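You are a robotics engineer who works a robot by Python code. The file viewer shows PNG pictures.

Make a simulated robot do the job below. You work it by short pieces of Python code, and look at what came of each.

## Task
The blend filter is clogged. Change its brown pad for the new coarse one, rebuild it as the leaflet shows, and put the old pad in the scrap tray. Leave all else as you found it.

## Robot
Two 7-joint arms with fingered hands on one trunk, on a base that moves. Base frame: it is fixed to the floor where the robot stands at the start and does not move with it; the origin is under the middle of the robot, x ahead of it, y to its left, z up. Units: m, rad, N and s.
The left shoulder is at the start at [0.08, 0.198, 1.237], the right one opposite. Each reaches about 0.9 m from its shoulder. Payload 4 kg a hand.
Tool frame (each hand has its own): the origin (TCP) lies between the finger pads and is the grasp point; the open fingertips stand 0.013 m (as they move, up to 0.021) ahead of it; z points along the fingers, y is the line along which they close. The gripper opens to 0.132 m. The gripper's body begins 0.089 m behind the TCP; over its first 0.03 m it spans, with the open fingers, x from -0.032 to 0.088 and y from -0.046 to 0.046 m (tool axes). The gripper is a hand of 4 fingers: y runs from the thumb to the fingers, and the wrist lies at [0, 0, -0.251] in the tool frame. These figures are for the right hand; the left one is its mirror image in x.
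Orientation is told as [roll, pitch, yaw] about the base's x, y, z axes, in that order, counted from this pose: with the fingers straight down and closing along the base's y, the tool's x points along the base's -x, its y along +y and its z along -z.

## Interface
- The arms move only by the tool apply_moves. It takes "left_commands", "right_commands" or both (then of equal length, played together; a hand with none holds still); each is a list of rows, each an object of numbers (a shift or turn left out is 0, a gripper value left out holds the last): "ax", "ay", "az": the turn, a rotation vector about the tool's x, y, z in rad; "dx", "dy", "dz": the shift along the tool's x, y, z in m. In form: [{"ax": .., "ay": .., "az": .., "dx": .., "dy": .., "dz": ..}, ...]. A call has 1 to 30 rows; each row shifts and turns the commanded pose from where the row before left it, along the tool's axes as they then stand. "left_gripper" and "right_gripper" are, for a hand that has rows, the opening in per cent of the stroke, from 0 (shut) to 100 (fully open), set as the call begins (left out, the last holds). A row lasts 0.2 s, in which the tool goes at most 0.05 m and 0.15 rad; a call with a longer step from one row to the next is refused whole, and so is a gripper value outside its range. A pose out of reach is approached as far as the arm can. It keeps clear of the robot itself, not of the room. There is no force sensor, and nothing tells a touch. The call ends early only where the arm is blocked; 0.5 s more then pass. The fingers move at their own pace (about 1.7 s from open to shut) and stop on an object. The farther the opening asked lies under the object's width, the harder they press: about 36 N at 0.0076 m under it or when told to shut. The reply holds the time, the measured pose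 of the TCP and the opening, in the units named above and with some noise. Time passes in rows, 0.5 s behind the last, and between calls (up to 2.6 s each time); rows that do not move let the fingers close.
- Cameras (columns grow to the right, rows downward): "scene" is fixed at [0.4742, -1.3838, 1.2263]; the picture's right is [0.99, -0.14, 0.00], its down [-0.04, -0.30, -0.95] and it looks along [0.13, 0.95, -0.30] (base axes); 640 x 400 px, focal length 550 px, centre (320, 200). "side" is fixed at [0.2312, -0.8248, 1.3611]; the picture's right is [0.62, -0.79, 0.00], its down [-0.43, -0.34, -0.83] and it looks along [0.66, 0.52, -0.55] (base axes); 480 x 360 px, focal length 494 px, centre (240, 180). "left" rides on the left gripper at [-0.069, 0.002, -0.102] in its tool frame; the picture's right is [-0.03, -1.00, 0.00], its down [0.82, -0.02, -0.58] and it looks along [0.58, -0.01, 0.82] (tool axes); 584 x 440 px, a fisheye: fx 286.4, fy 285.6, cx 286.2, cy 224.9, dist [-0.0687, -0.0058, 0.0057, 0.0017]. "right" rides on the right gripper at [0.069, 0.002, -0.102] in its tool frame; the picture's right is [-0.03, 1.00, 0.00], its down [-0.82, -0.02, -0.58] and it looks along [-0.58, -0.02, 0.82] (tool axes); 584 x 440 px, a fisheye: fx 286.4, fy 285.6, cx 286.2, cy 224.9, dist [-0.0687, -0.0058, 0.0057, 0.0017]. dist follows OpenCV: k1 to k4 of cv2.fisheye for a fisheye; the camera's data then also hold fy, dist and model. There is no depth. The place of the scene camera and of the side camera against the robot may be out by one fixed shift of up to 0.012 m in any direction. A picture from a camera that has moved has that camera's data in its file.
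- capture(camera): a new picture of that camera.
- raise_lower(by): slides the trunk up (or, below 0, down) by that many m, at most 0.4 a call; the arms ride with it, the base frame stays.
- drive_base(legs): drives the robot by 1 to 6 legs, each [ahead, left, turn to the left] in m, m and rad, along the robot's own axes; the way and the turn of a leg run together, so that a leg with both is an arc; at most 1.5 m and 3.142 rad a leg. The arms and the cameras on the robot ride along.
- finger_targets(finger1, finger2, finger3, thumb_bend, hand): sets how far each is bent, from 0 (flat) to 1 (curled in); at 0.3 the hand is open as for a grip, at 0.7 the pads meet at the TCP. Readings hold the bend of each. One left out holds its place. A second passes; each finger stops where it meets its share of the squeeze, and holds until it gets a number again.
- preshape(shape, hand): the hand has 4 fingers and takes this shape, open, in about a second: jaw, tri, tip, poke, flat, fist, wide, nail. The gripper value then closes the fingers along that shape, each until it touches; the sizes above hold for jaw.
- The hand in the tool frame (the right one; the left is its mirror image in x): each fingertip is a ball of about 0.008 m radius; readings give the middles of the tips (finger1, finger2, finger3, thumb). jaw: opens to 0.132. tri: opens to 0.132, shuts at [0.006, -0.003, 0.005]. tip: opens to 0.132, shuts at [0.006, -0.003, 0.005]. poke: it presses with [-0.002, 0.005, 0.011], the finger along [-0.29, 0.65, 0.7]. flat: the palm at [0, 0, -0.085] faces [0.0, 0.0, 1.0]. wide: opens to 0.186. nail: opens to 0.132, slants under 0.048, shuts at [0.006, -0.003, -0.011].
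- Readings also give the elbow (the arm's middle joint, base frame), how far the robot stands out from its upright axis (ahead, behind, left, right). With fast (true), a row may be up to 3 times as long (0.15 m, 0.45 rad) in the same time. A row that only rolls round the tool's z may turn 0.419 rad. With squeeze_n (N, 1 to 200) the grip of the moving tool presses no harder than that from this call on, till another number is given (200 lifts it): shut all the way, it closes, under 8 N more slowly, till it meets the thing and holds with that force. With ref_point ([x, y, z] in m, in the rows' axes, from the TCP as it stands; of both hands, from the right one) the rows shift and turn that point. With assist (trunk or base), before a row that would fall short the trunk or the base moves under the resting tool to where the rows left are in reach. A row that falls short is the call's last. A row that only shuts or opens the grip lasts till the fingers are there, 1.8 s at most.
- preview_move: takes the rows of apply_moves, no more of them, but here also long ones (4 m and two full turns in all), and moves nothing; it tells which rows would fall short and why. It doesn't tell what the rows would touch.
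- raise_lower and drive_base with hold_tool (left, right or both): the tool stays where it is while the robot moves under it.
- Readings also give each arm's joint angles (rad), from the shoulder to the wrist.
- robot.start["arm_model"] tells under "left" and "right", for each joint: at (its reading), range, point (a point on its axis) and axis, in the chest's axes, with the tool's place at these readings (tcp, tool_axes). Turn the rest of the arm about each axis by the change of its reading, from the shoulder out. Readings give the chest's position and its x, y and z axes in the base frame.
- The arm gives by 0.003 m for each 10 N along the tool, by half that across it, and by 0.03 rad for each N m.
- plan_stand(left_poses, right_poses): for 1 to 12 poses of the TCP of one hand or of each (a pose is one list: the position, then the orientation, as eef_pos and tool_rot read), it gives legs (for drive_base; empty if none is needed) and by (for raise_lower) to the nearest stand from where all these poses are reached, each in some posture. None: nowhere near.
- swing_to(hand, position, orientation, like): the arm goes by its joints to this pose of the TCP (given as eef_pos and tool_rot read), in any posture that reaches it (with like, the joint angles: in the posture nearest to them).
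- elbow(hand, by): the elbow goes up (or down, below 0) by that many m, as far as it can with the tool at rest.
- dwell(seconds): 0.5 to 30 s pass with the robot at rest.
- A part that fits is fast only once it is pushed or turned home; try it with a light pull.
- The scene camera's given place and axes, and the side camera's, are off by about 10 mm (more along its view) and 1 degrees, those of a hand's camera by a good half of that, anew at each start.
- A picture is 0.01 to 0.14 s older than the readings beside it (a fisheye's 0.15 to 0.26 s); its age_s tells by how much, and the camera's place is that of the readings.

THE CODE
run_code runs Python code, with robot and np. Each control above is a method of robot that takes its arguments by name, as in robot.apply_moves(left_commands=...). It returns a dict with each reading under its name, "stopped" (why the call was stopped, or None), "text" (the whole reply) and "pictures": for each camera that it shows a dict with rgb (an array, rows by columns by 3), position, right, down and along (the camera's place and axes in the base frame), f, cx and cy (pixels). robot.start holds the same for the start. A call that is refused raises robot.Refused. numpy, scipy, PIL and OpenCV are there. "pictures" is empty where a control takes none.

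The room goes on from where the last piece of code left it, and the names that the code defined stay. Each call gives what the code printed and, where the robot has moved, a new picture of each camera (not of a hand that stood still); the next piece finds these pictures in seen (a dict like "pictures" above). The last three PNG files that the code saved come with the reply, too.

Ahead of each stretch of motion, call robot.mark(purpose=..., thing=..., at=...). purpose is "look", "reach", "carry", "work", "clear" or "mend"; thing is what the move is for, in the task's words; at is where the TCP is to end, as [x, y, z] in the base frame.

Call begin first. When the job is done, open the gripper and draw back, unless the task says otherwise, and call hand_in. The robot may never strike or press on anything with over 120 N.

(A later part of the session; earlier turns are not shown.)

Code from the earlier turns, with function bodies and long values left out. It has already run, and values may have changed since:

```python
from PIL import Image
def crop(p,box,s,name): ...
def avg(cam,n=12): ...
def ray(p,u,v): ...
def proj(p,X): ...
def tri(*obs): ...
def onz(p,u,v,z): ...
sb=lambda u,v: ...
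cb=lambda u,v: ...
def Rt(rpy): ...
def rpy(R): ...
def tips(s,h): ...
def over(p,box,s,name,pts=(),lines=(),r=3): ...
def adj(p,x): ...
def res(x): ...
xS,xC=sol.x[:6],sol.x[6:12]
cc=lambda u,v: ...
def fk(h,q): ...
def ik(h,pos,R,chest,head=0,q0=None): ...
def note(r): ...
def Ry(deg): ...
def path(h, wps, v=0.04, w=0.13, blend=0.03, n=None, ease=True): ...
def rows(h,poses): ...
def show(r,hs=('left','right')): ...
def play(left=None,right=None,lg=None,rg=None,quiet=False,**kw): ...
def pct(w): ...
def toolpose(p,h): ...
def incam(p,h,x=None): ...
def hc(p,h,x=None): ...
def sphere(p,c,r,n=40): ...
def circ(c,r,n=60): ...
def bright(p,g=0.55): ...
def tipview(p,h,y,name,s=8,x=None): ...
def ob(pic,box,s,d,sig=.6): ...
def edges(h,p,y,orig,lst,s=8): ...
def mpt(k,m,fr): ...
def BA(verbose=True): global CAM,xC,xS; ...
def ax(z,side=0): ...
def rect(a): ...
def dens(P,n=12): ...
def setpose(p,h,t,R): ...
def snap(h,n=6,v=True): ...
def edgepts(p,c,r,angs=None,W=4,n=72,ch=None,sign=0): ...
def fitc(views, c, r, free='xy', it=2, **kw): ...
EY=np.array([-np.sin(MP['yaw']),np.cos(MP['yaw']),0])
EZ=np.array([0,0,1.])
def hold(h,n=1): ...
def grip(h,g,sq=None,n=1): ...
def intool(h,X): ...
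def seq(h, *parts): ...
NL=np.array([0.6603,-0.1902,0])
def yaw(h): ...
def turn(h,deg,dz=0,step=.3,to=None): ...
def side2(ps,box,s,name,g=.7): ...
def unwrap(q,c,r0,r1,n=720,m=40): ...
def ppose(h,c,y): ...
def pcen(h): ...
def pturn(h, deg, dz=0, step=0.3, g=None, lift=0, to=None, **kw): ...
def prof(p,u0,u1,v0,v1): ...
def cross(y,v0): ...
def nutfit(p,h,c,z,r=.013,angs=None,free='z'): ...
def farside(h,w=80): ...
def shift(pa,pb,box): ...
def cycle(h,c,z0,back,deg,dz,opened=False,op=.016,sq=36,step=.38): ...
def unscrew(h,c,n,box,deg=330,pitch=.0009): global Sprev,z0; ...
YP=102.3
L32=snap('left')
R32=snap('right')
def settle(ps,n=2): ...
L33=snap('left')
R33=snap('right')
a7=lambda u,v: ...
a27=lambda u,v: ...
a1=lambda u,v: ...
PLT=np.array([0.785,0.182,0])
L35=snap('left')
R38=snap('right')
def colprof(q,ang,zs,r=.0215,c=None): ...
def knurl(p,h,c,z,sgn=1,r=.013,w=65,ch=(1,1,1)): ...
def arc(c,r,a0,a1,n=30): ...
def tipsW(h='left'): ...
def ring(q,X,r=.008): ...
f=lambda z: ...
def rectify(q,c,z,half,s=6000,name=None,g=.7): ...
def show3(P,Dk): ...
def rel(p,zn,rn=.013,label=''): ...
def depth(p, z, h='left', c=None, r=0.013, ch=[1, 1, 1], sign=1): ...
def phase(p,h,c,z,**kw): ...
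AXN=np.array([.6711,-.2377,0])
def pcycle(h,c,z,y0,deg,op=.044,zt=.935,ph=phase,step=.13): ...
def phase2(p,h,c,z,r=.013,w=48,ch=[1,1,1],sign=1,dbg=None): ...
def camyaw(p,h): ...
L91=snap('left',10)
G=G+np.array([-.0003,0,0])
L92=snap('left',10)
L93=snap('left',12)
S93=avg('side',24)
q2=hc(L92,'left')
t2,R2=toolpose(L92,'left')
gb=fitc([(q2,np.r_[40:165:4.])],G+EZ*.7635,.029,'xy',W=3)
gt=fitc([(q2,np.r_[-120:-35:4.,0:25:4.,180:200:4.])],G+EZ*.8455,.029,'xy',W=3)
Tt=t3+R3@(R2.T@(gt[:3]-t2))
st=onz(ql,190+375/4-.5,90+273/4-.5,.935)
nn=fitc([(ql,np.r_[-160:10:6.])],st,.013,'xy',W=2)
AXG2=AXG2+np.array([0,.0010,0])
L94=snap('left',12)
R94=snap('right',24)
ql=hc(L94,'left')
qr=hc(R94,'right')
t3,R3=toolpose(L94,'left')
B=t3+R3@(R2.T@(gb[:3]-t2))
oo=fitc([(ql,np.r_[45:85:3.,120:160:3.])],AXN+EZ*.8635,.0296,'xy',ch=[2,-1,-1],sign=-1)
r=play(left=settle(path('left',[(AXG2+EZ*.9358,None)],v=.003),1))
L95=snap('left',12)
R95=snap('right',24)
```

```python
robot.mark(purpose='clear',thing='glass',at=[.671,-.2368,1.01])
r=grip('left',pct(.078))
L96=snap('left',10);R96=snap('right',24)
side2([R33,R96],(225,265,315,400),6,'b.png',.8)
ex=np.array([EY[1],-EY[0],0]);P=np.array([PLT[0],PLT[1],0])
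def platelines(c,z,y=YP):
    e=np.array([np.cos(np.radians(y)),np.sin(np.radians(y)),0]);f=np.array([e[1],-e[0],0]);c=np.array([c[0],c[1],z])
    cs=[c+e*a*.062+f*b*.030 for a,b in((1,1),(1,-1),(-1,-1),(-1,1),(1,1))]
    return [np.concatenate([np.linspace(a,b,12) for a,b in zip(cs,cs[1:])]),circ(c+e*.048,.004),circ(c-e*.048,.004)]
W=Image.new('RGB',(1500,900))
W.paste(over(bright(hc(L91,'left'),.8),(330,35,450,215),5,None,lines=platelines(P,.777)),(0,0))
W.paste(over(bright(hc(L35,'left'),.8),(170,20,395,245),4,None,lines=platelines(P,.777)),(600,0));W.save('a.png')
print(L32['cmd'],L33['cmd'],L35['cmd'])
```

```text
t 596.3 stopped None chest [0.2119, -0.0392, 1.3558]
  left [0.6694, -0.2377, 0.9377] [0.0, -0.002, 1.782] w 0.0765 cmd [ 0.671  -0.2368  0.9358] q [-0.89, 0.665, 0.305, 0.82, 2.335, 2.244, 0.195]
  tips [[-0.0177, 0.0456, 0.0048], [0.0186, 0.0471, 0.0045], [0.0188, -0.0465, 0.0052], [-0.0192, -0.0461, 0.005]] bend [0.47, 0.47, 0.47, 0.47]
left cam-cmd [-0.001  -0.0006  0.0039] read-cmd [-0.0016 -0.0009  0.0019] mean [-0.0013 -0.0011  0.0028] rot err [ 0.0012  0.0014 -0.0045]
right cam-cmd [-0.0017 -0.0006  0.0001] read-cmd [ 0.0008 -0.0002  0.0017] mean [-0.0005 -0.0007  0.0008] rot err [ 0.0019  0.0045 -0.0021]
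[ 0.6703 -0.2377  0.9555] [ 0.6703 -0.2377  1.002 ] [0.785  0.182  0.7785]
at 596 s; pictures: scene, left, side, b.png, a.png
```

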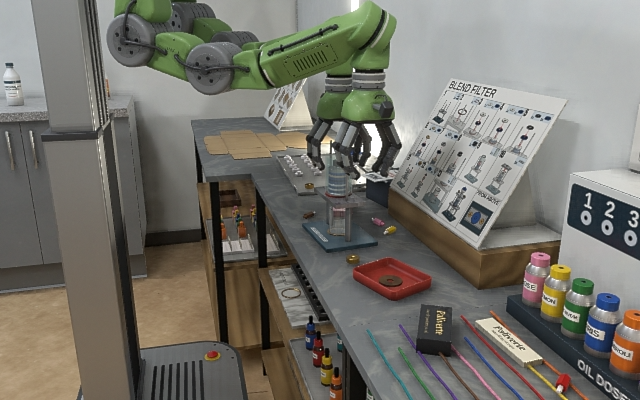

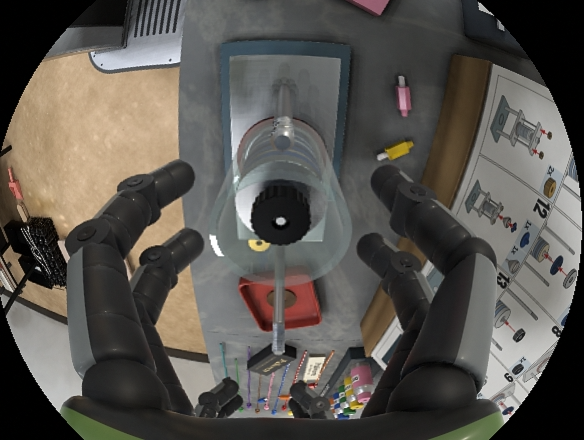

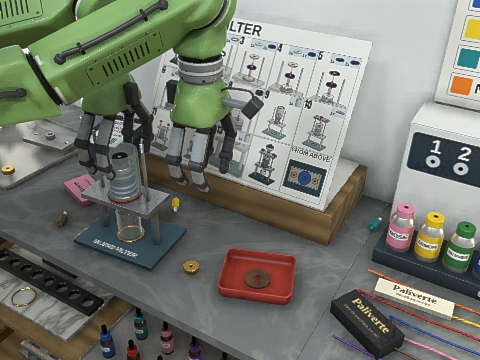

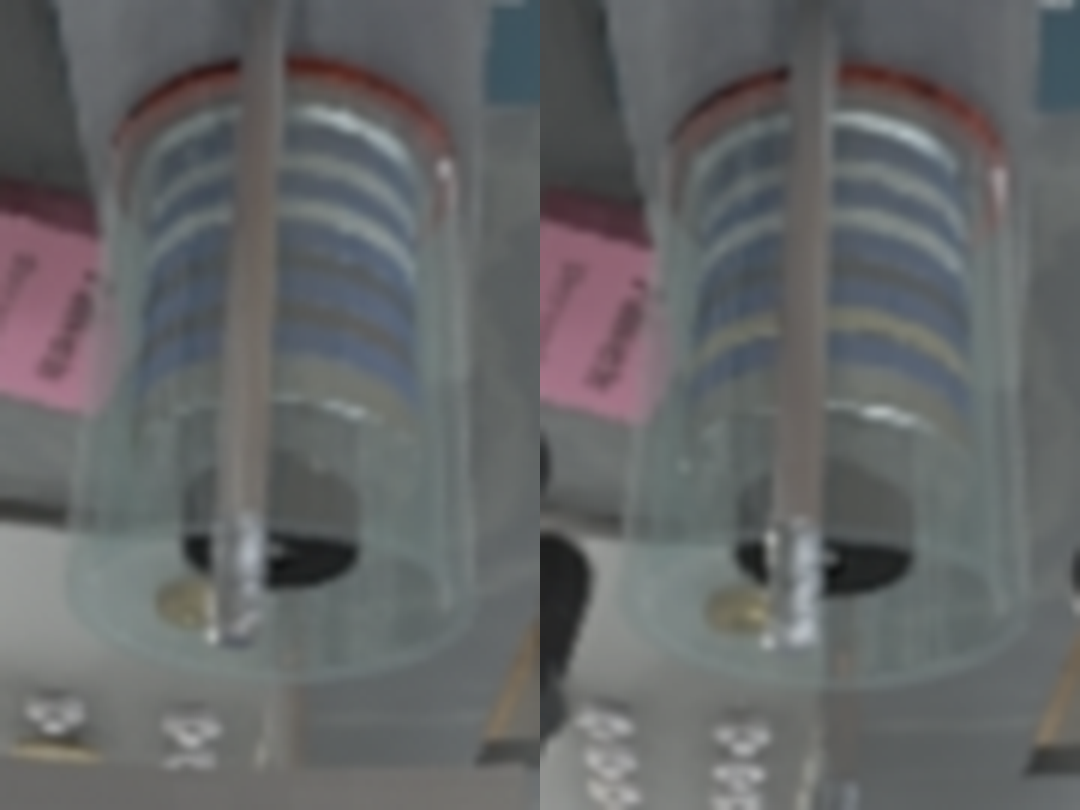

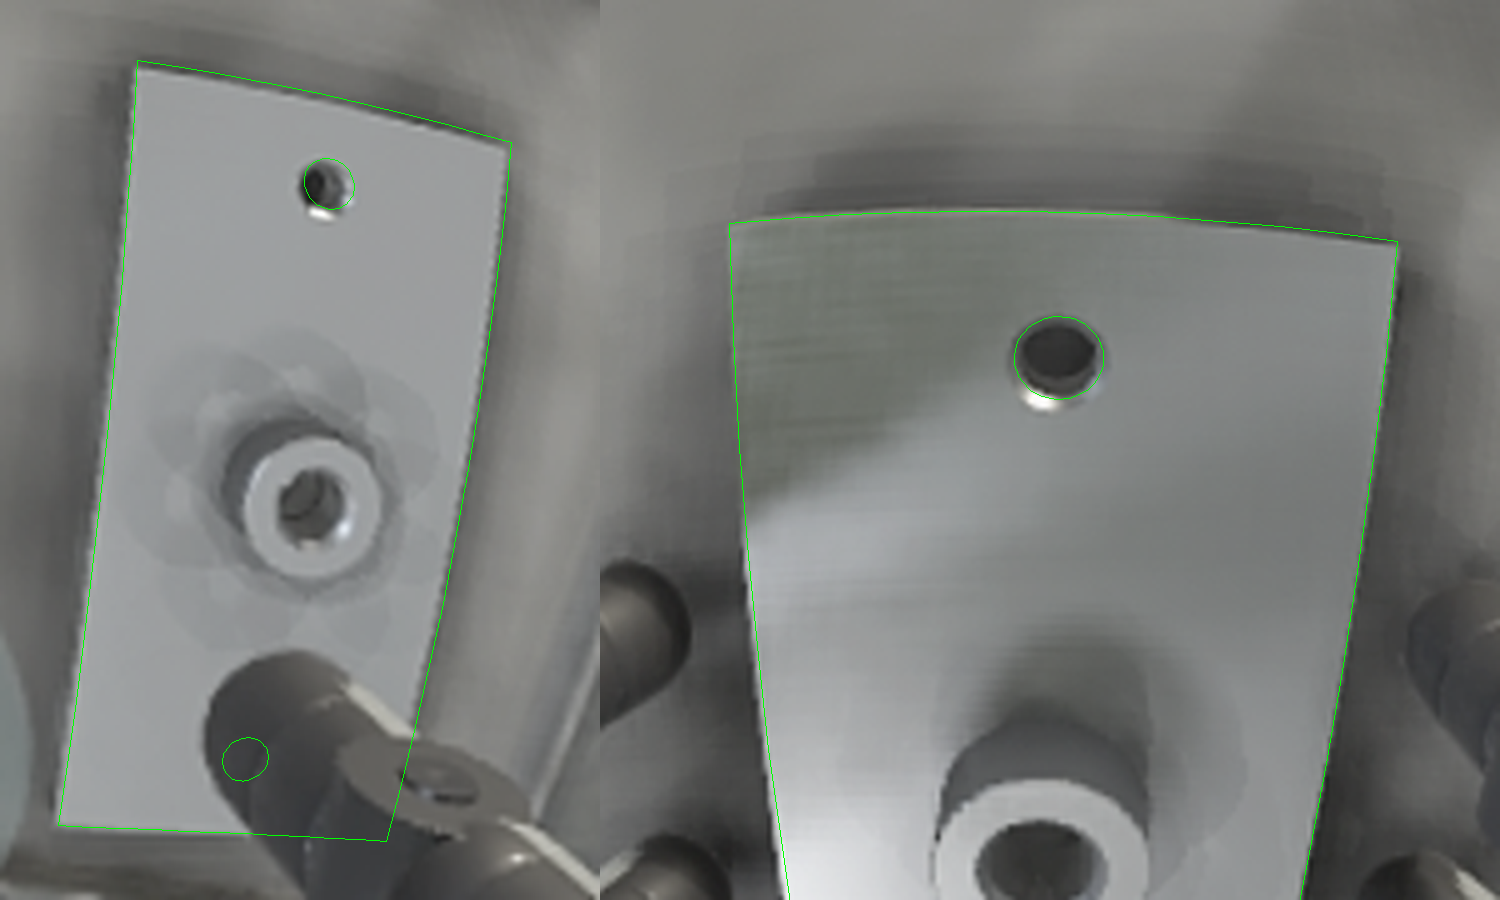

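```python
robot.mark(purpose='reach',thing='top plate',at=[.785,.182,.778])
pl=path('left',[(AXG2+EZ*1.012,None),(AXG2+EY*.14+EZ*1.012,None),(P+EZ*.94,None),(P+EZ*.7778,None)],v=.037,blend=[.03,.08,.05])
r=play(left=settle(pl,2))
L97=snap('left',10)
side2([L35,L97],(170,30,400,330),3,'a.png',.8)
print(shift(L35,L97,(200,60,370,270)))
```

```text
t 600.8 stopped None chest [0.2109, -0.0371, 1.3561]
  left [0.7855, 0.1813, 0.7806] [0.002, -0.002, 1.78] w 0.0766 cmd [0.785  0.182  0.7778] q [-0.072, 0.487, 0.246, 0.712, 2.608, 1.737, -0.351]
left cam-cmd [-0.0003 -0.0003  0.0031] read-cmd [ 0.0005 -0.0007  0.0028] mean [-0.0011 -0.0008  0.0028] rot err [ 0.0015  0.0016 -0.0052]
[-1.1983  0.8899]
at 601 s; pictures: scene, left, side, a.png
```

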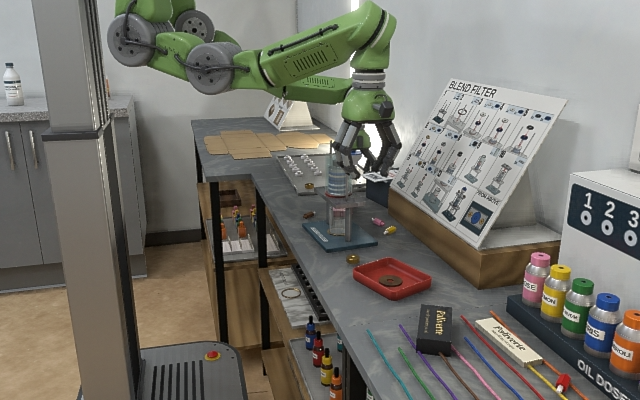

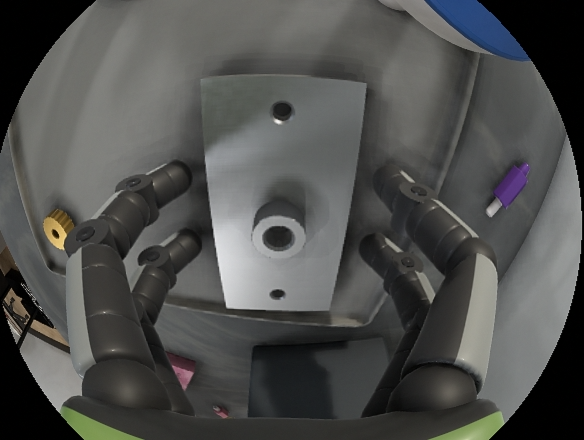

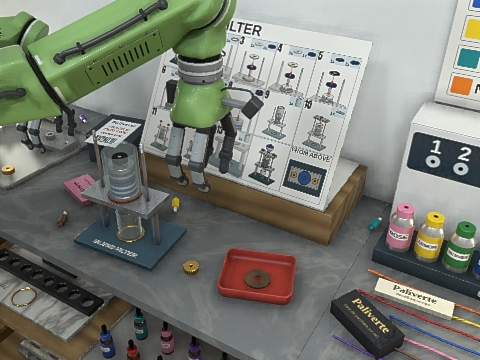

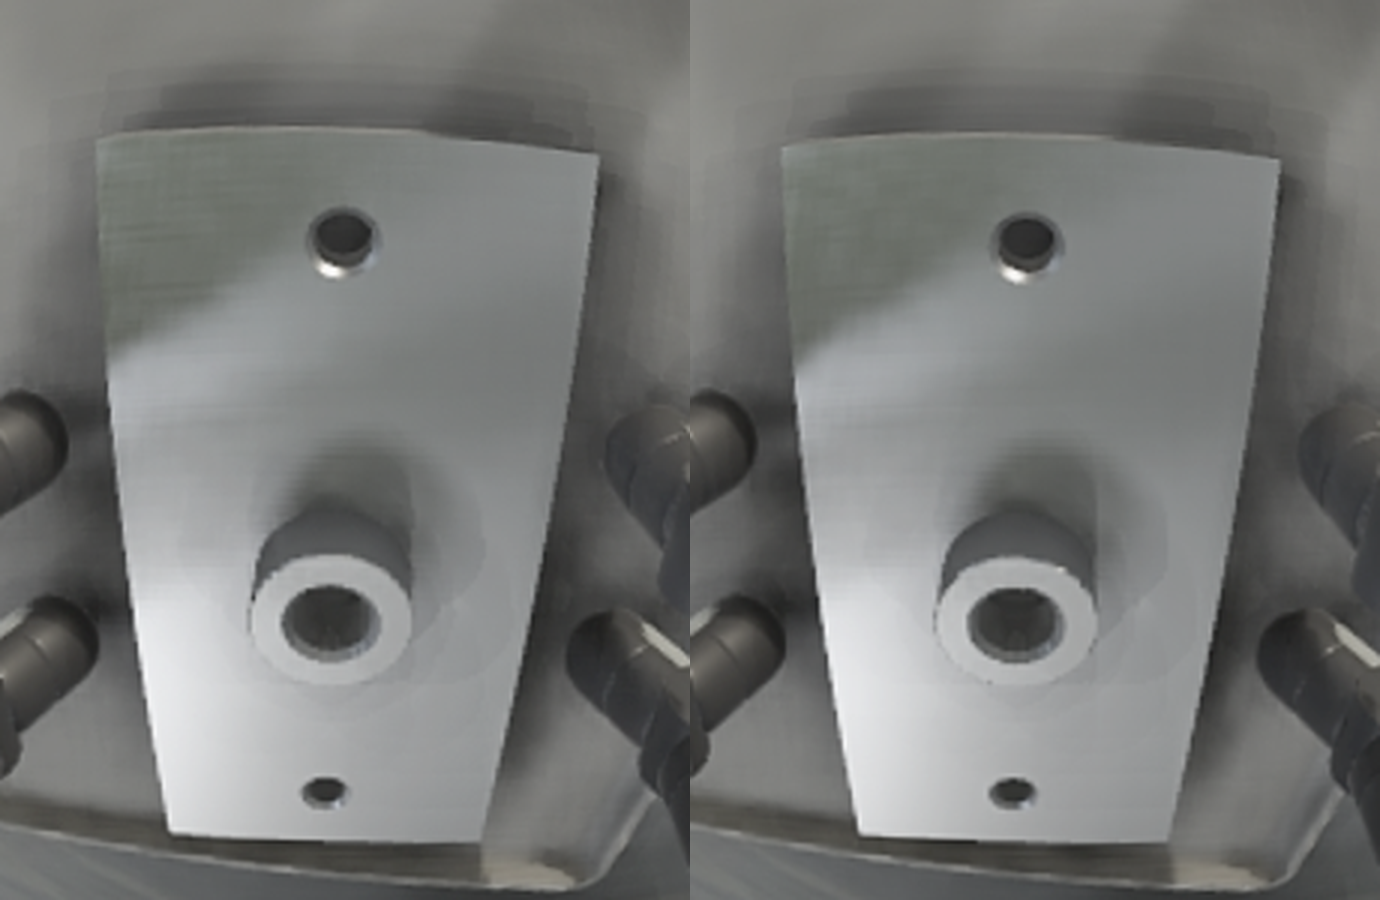

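```python
r=grip('left',0,25)
L98=snap('left',10)
robot.mark(purpose='carry',thing='top plate',at=[.6707,-.2374,.957])
AXL2=np.array([.6708,-.2373,0])
pl=seq('left',([(P+EZ*.79,None)],dict(v=.007,ease=False)),
 ([(P+EZ*.96,None),(AXL2+EY*.19+EZ*1.025,None),(AXL2+EZ*1.025,None),(AXL2+EZ*.992,None)],dict(v=.033,blend=[.06,.08,.012])))
r=play(left=settle(pl,2));print(r['left_fingertips'])
L99=snap('left',12);R99=snap('right',24);S99=avg('side',24)
side2([L33,L99],(170,20,400,340),3,'a.png',.8)
over(bright(R99,.7),(205,290,335,440),6,'b.png')
crop(bright(S99,.8),(70,85,175,200),9,'c.png')
```

```text
t 602.1 stopped None chest [0.2109, -0.0371, 1.3561]
  left [0.7854, 0.1811, 0.7805] [0.0, -0.002, 1.78] w 0.055 cmd [0.785  0.182  0.7778] q [-0.072, 0.485, 0.246, 0.714, 2.608, 1.737, -0.349]
  tips [[-0.0175, 0.0364, 0.0053], [0.0176, 0.0357, 0.0052], [0.0188, -0.0352, 0.0055], [-0.0195, -0.0346, 0.0049]] bend [0.53, 0.53, 0.54, 0.53]
left cam-cmd [-0.0004 -0.0004  0.0029] read-cmd [ 0.0004 -0.0009  0.0027] mean [-0.0008 -0.0009  0.0028] rot err [ 0.0017  0.0002 -0.0051]
t 608.1 stopped None chest [0.2121, -0.0399, 1.3562]
  left [0.67, -0.2378, 0.9941] [0.0, -0.002, 1.782] w 0.0533 cmd [ 0.6708 -0.2373  0.992 ] q [-0.89, 0.677, 0.377, 0.878, 2.155, 2.499, 0.017]
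[[-0.0182, 0.0353, 0.0044], [0.0181, 0.0357, 0.005], [0.0172, -0.0342, 0.0049], [-0.0194, -0.0346, 0.0052]]
left cam-cmd [-0.0017 -0.0004  0.0022] read-cmd [-0.0008 -0.0005  0.0021] mean [-0.001  -0.001   0.0028] rot err [ 0.0016  0.001  -0.0035]
right cam-cmd [-0.0015 -0.0006  0.0001] read-cmd [ 0.0006 -0.0011  0.0013] mean [-0.0005 -0.0007  0.0007] rot err [ 0.0019  0.0046 -0.0021]
at 608 s; pictures: scene, left, side, a.png, b.png, c.png
```

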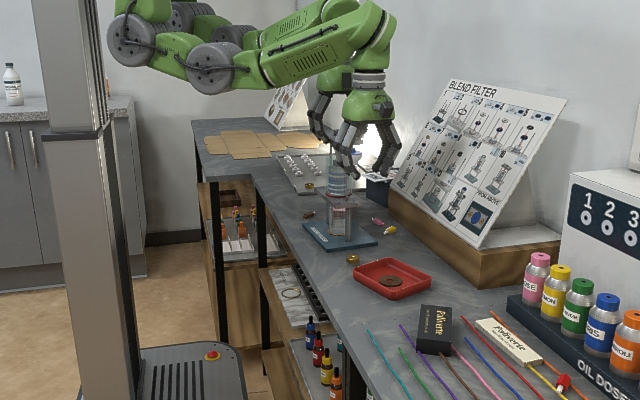

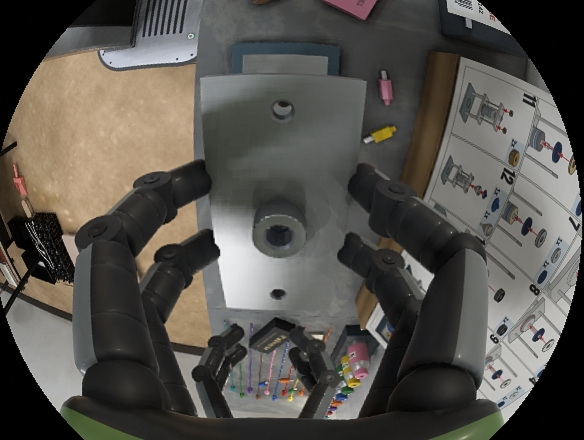

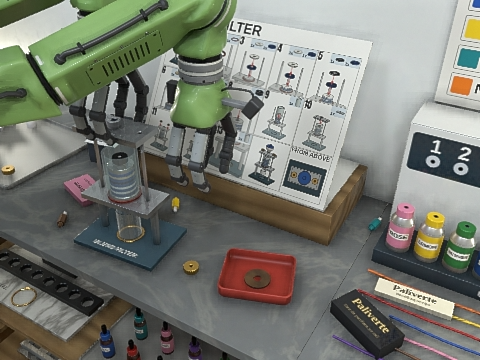

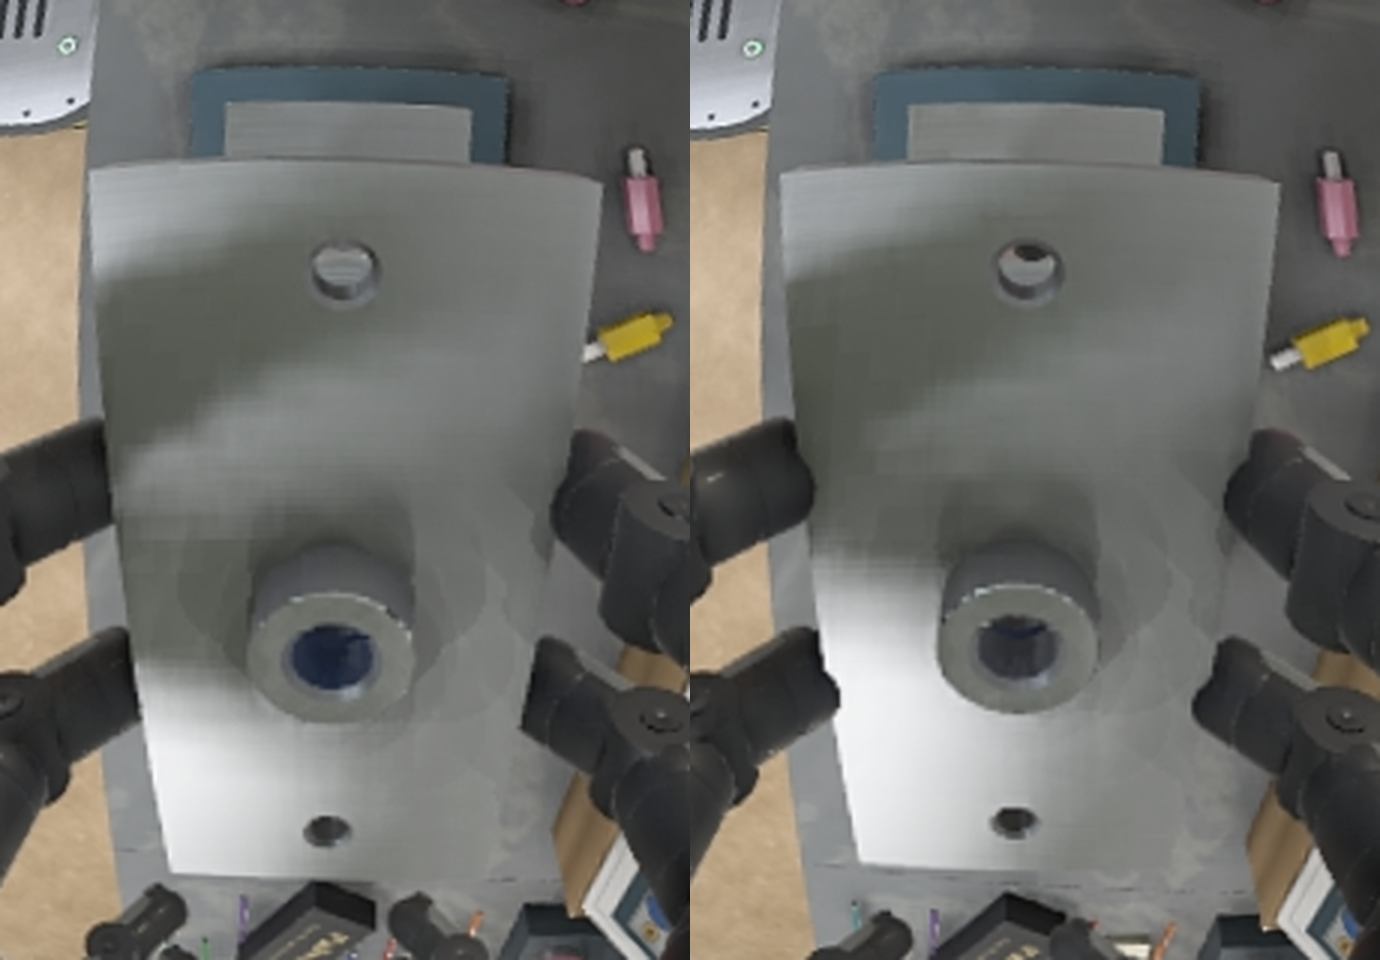

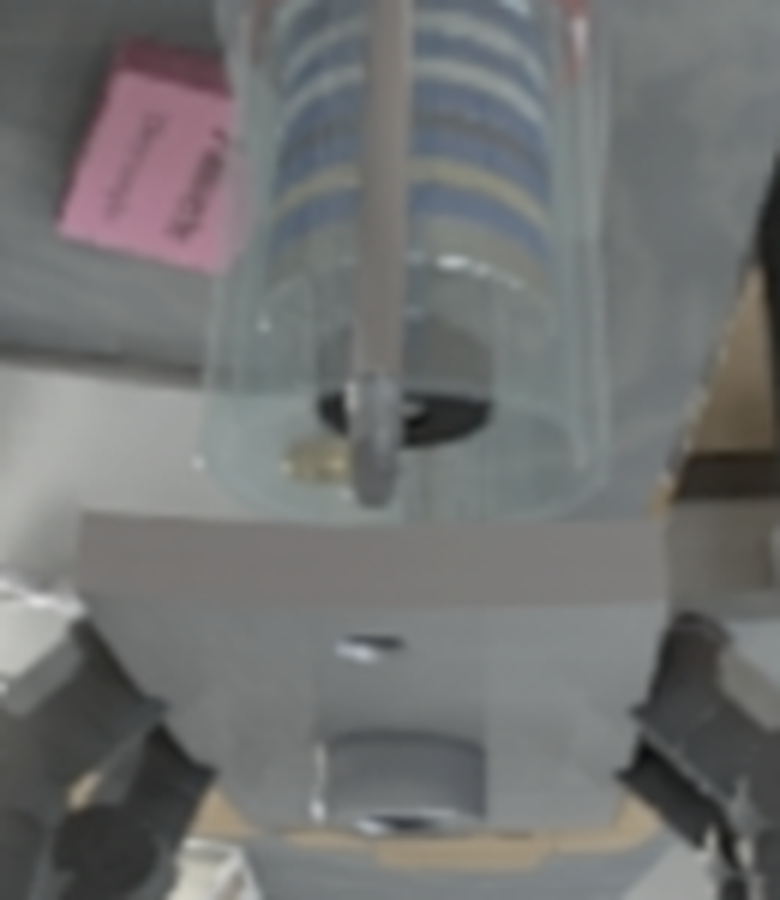

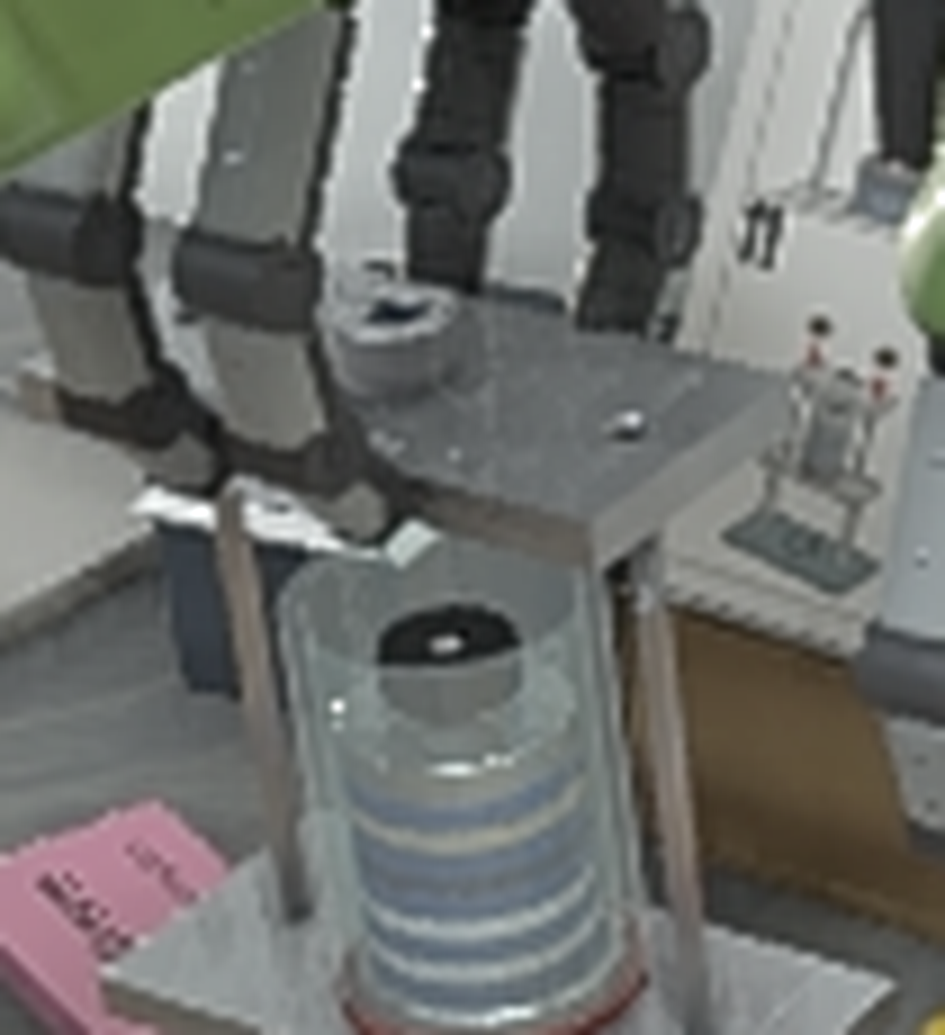

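```python
ql=hc(L99,'left');zt=.992-.0022
NLc=np.array([NL[0],NL[1],0])
hn=fitc([(ql,None)],AXL2+EY*.048+EZ*zt,.005,'xyr',W=2)
hf=fitc([(ql,None)],AXL2-EY*.048+EZ*zt,.0045,'xyr',W=2)
print('spacing',np.linalg.norm((hn-hf)[:2]),'yaw',np.degrees(np.arctan2(*(hn-hf)[1::-1])))
over(bright(ql,.8),(265,92,301,128),25,'a.png',lines=[circ(hn[:3],hn[3]),circ(hn[:3]-EZ*.0105,.0038),circ(hn[:3]*[1,1,0]+EZ*.9725,.002)])
# rods from the pictures taken while the glass went on
for p,n,f in ((L93,(235+458/9-.5,90+42/9-.5),(190+368/4-.5,90+652/4-.5)),(L94,(215+353/5-.5,100+152/5-.5),None),(L95,(190+375/4-.5,90+205/4-.5),None)):
    q=hc(p,'left');print(onz(q,*n,.9725),onz(q,*f,.9725) if f else None)
```

```text
fit [ 0.6603 -0.1906  0.9898  0.0041] n 55 med 0.09
fit [ 0.6804 -0.2861  0.9898  0.0043] n 72 med 0.19
spacing 0.09749658875473656 yaw 101.8652898495879
[ 0.6612 -0.1898  0.9725] [ 0.6815 -0.283   0.9725]
[ 0.6614 -0.1903  0.9725] None
[ 0.6608 -0.1899  0.9725] None
at 608 s; pictures: a.png
```

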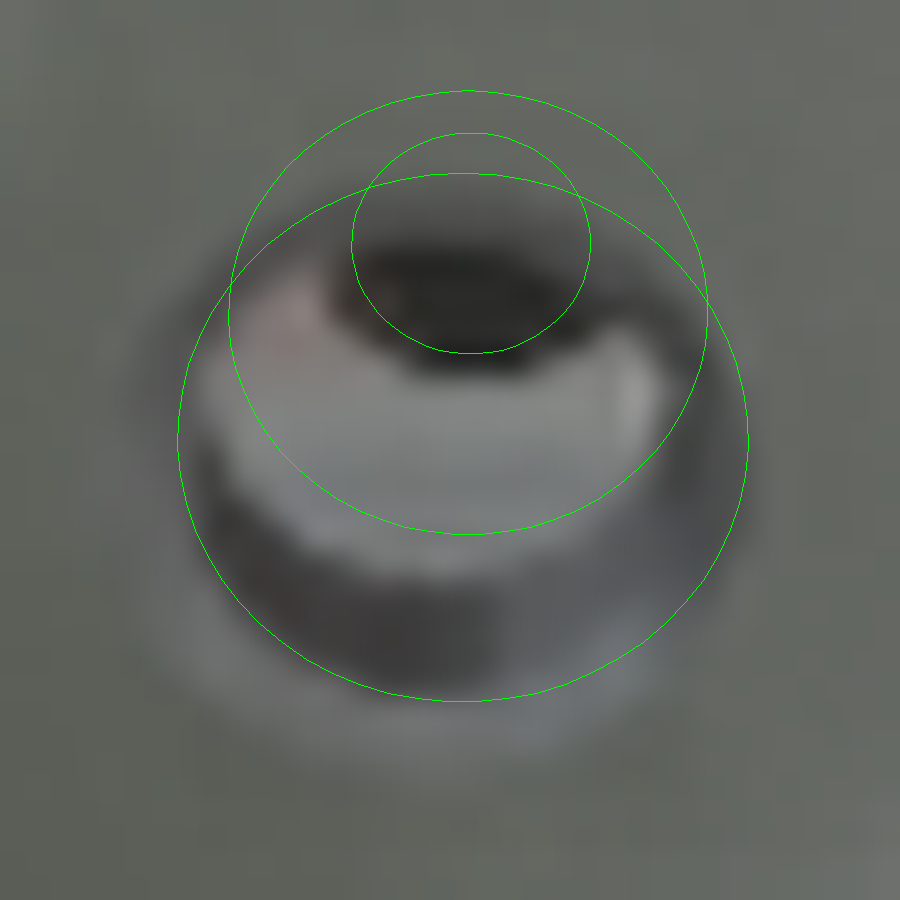

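```python
AXL3=AXL2+EY*.0007+ex*.0003;YL=YP-.25
r=play(left=settle(path('left',[(AXL3+EZ*.989,Ry(YL)),(AXL3+EZ*.972,None)],v=.003,blend=.001),1));print(r['left_fingertips'])
L100=snap('left',10);R100=snap('right',16)
side2([L99,L100],(170,20,400,340),3,'a.png',.8)
over(bright(R100,.7),(205,290,335,440),6,'b.png')
```

```text
t 610.3 stopped None chest [0.2112, -0.04, 1.357]
  left [0.671, -0.2375, 0.9751] [0.0, -0.001, 1.782] w 0.0533 cmd [ 0.6709 -0.2366  0.972 ] q [-0.888, 0.675, 0.326, 0.895, 2.211, 2.428, 0.07]
[[-0.0182, 0.0353, 0.0044], [0.0181, 0.0357, 0.005], [0.0172, -0.0342, 0.0049], [-0.0194, -0.0346, 0.0052]]
left cam-cmd [-0.0016  0.0002  0.0037] read-cmd [ 0.0001 -0.0009  0.0031] mean [-0.001  -0.0009  0.0029] rot err [ 0.0001 -0.      0.0001]
right cam-cmd [ 0.0007 -0.0015  0.0006] read-cmd [ 0.0001 -0.0003 -0.0001] mean [-0.0003 -0.0006  0.0007] rot err [ 0.0038  0.0041 -0.0047]
at 610 s; pictures: scene, left, side, a.png, b.png
```

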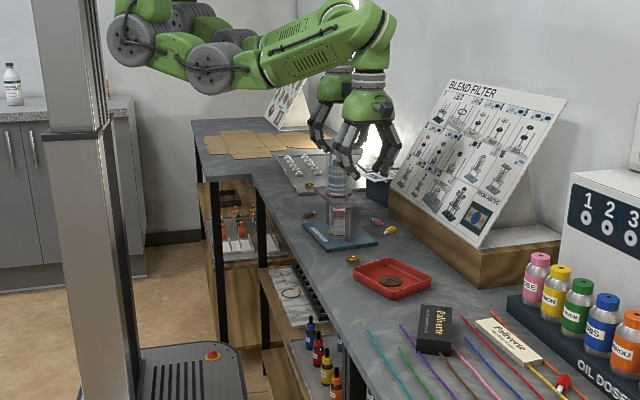

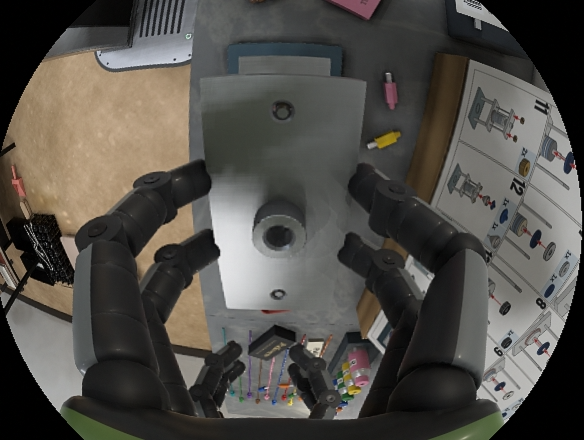

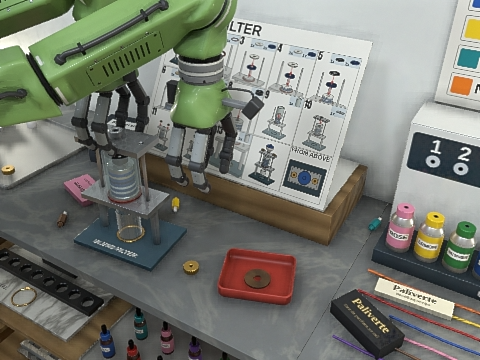

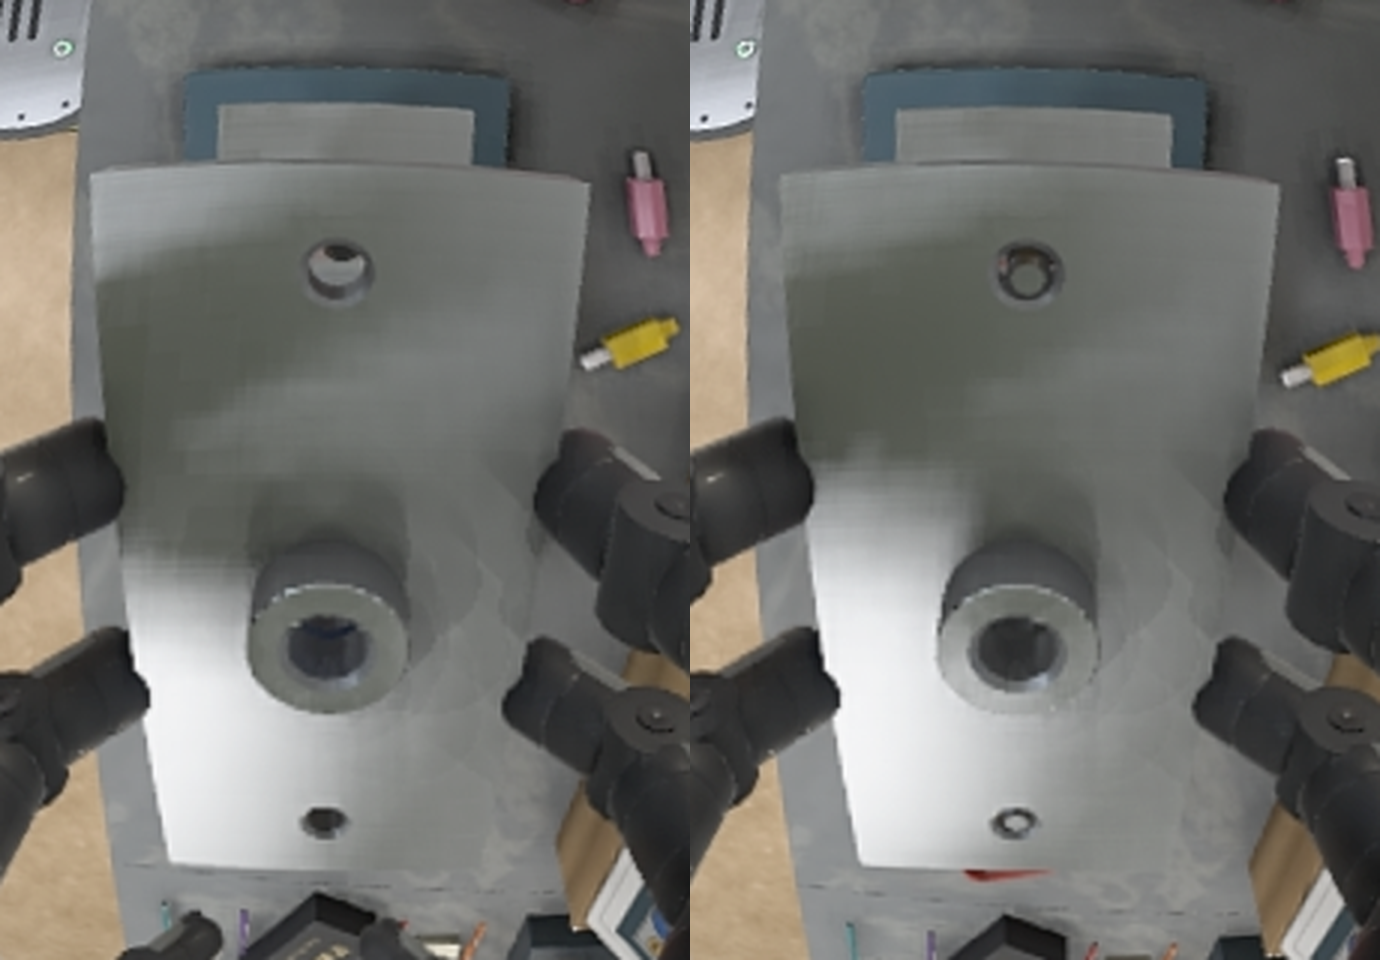

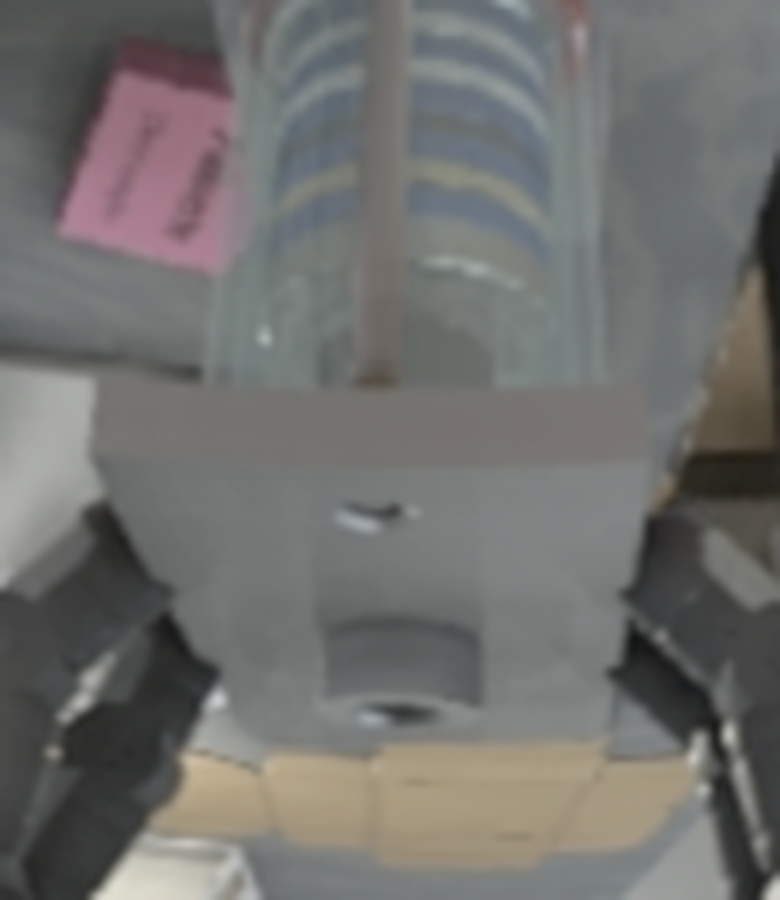

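```python
r=play(left=settle(path('left',[(AXL3+EZ*.9545,None)],v=.004),1));print(r['left_fingertips'])
L101=snap('left',10);R101=snap('right',16)
side2([L32,L101],(170,20,400,340),3,'a.png',.8)
side2([R32,R101],(210,290,330,420),6,'b.png',.7)
```

```text
t 611.9 stopped None chest [0.2109, -0.04, 1.357]
  left [0.6703, -0.2373, 0.9572] [-0.002, -0.001, 1.78] w 0.0533 cmd [ 0.6709 -0.2366  0.9545] q [-0.888, 0.679, 0.283, 0.899, 2.258, 2.36, 0.117]
[[-0.0182, 0.0353, 0.0044], [0.0181, 0.0357, 0.005], [0.0172, -0.0342, 0.0049], [-0.0194, -0.0346, 0.0052]]
left cam-cmd [-0.001  -0.0002  0.0046] read-cmd [-0.0006 -0.0007  0.0027] mean [-0.0008 -0.0009  0.003 ] rot err [ 0.0012 -0.0012 -0.0018]
right cam-cmd [ 0.0005 -0.0014  0.0007] read-cmd [-0.0001 -0.0002  0.0001] mean [-0.0002 -0.0005  0.0007] rot err [ 0.0038  0.004  -0.0047]
at 612 s; pictures: scene, left, side, a.png, b.png
```

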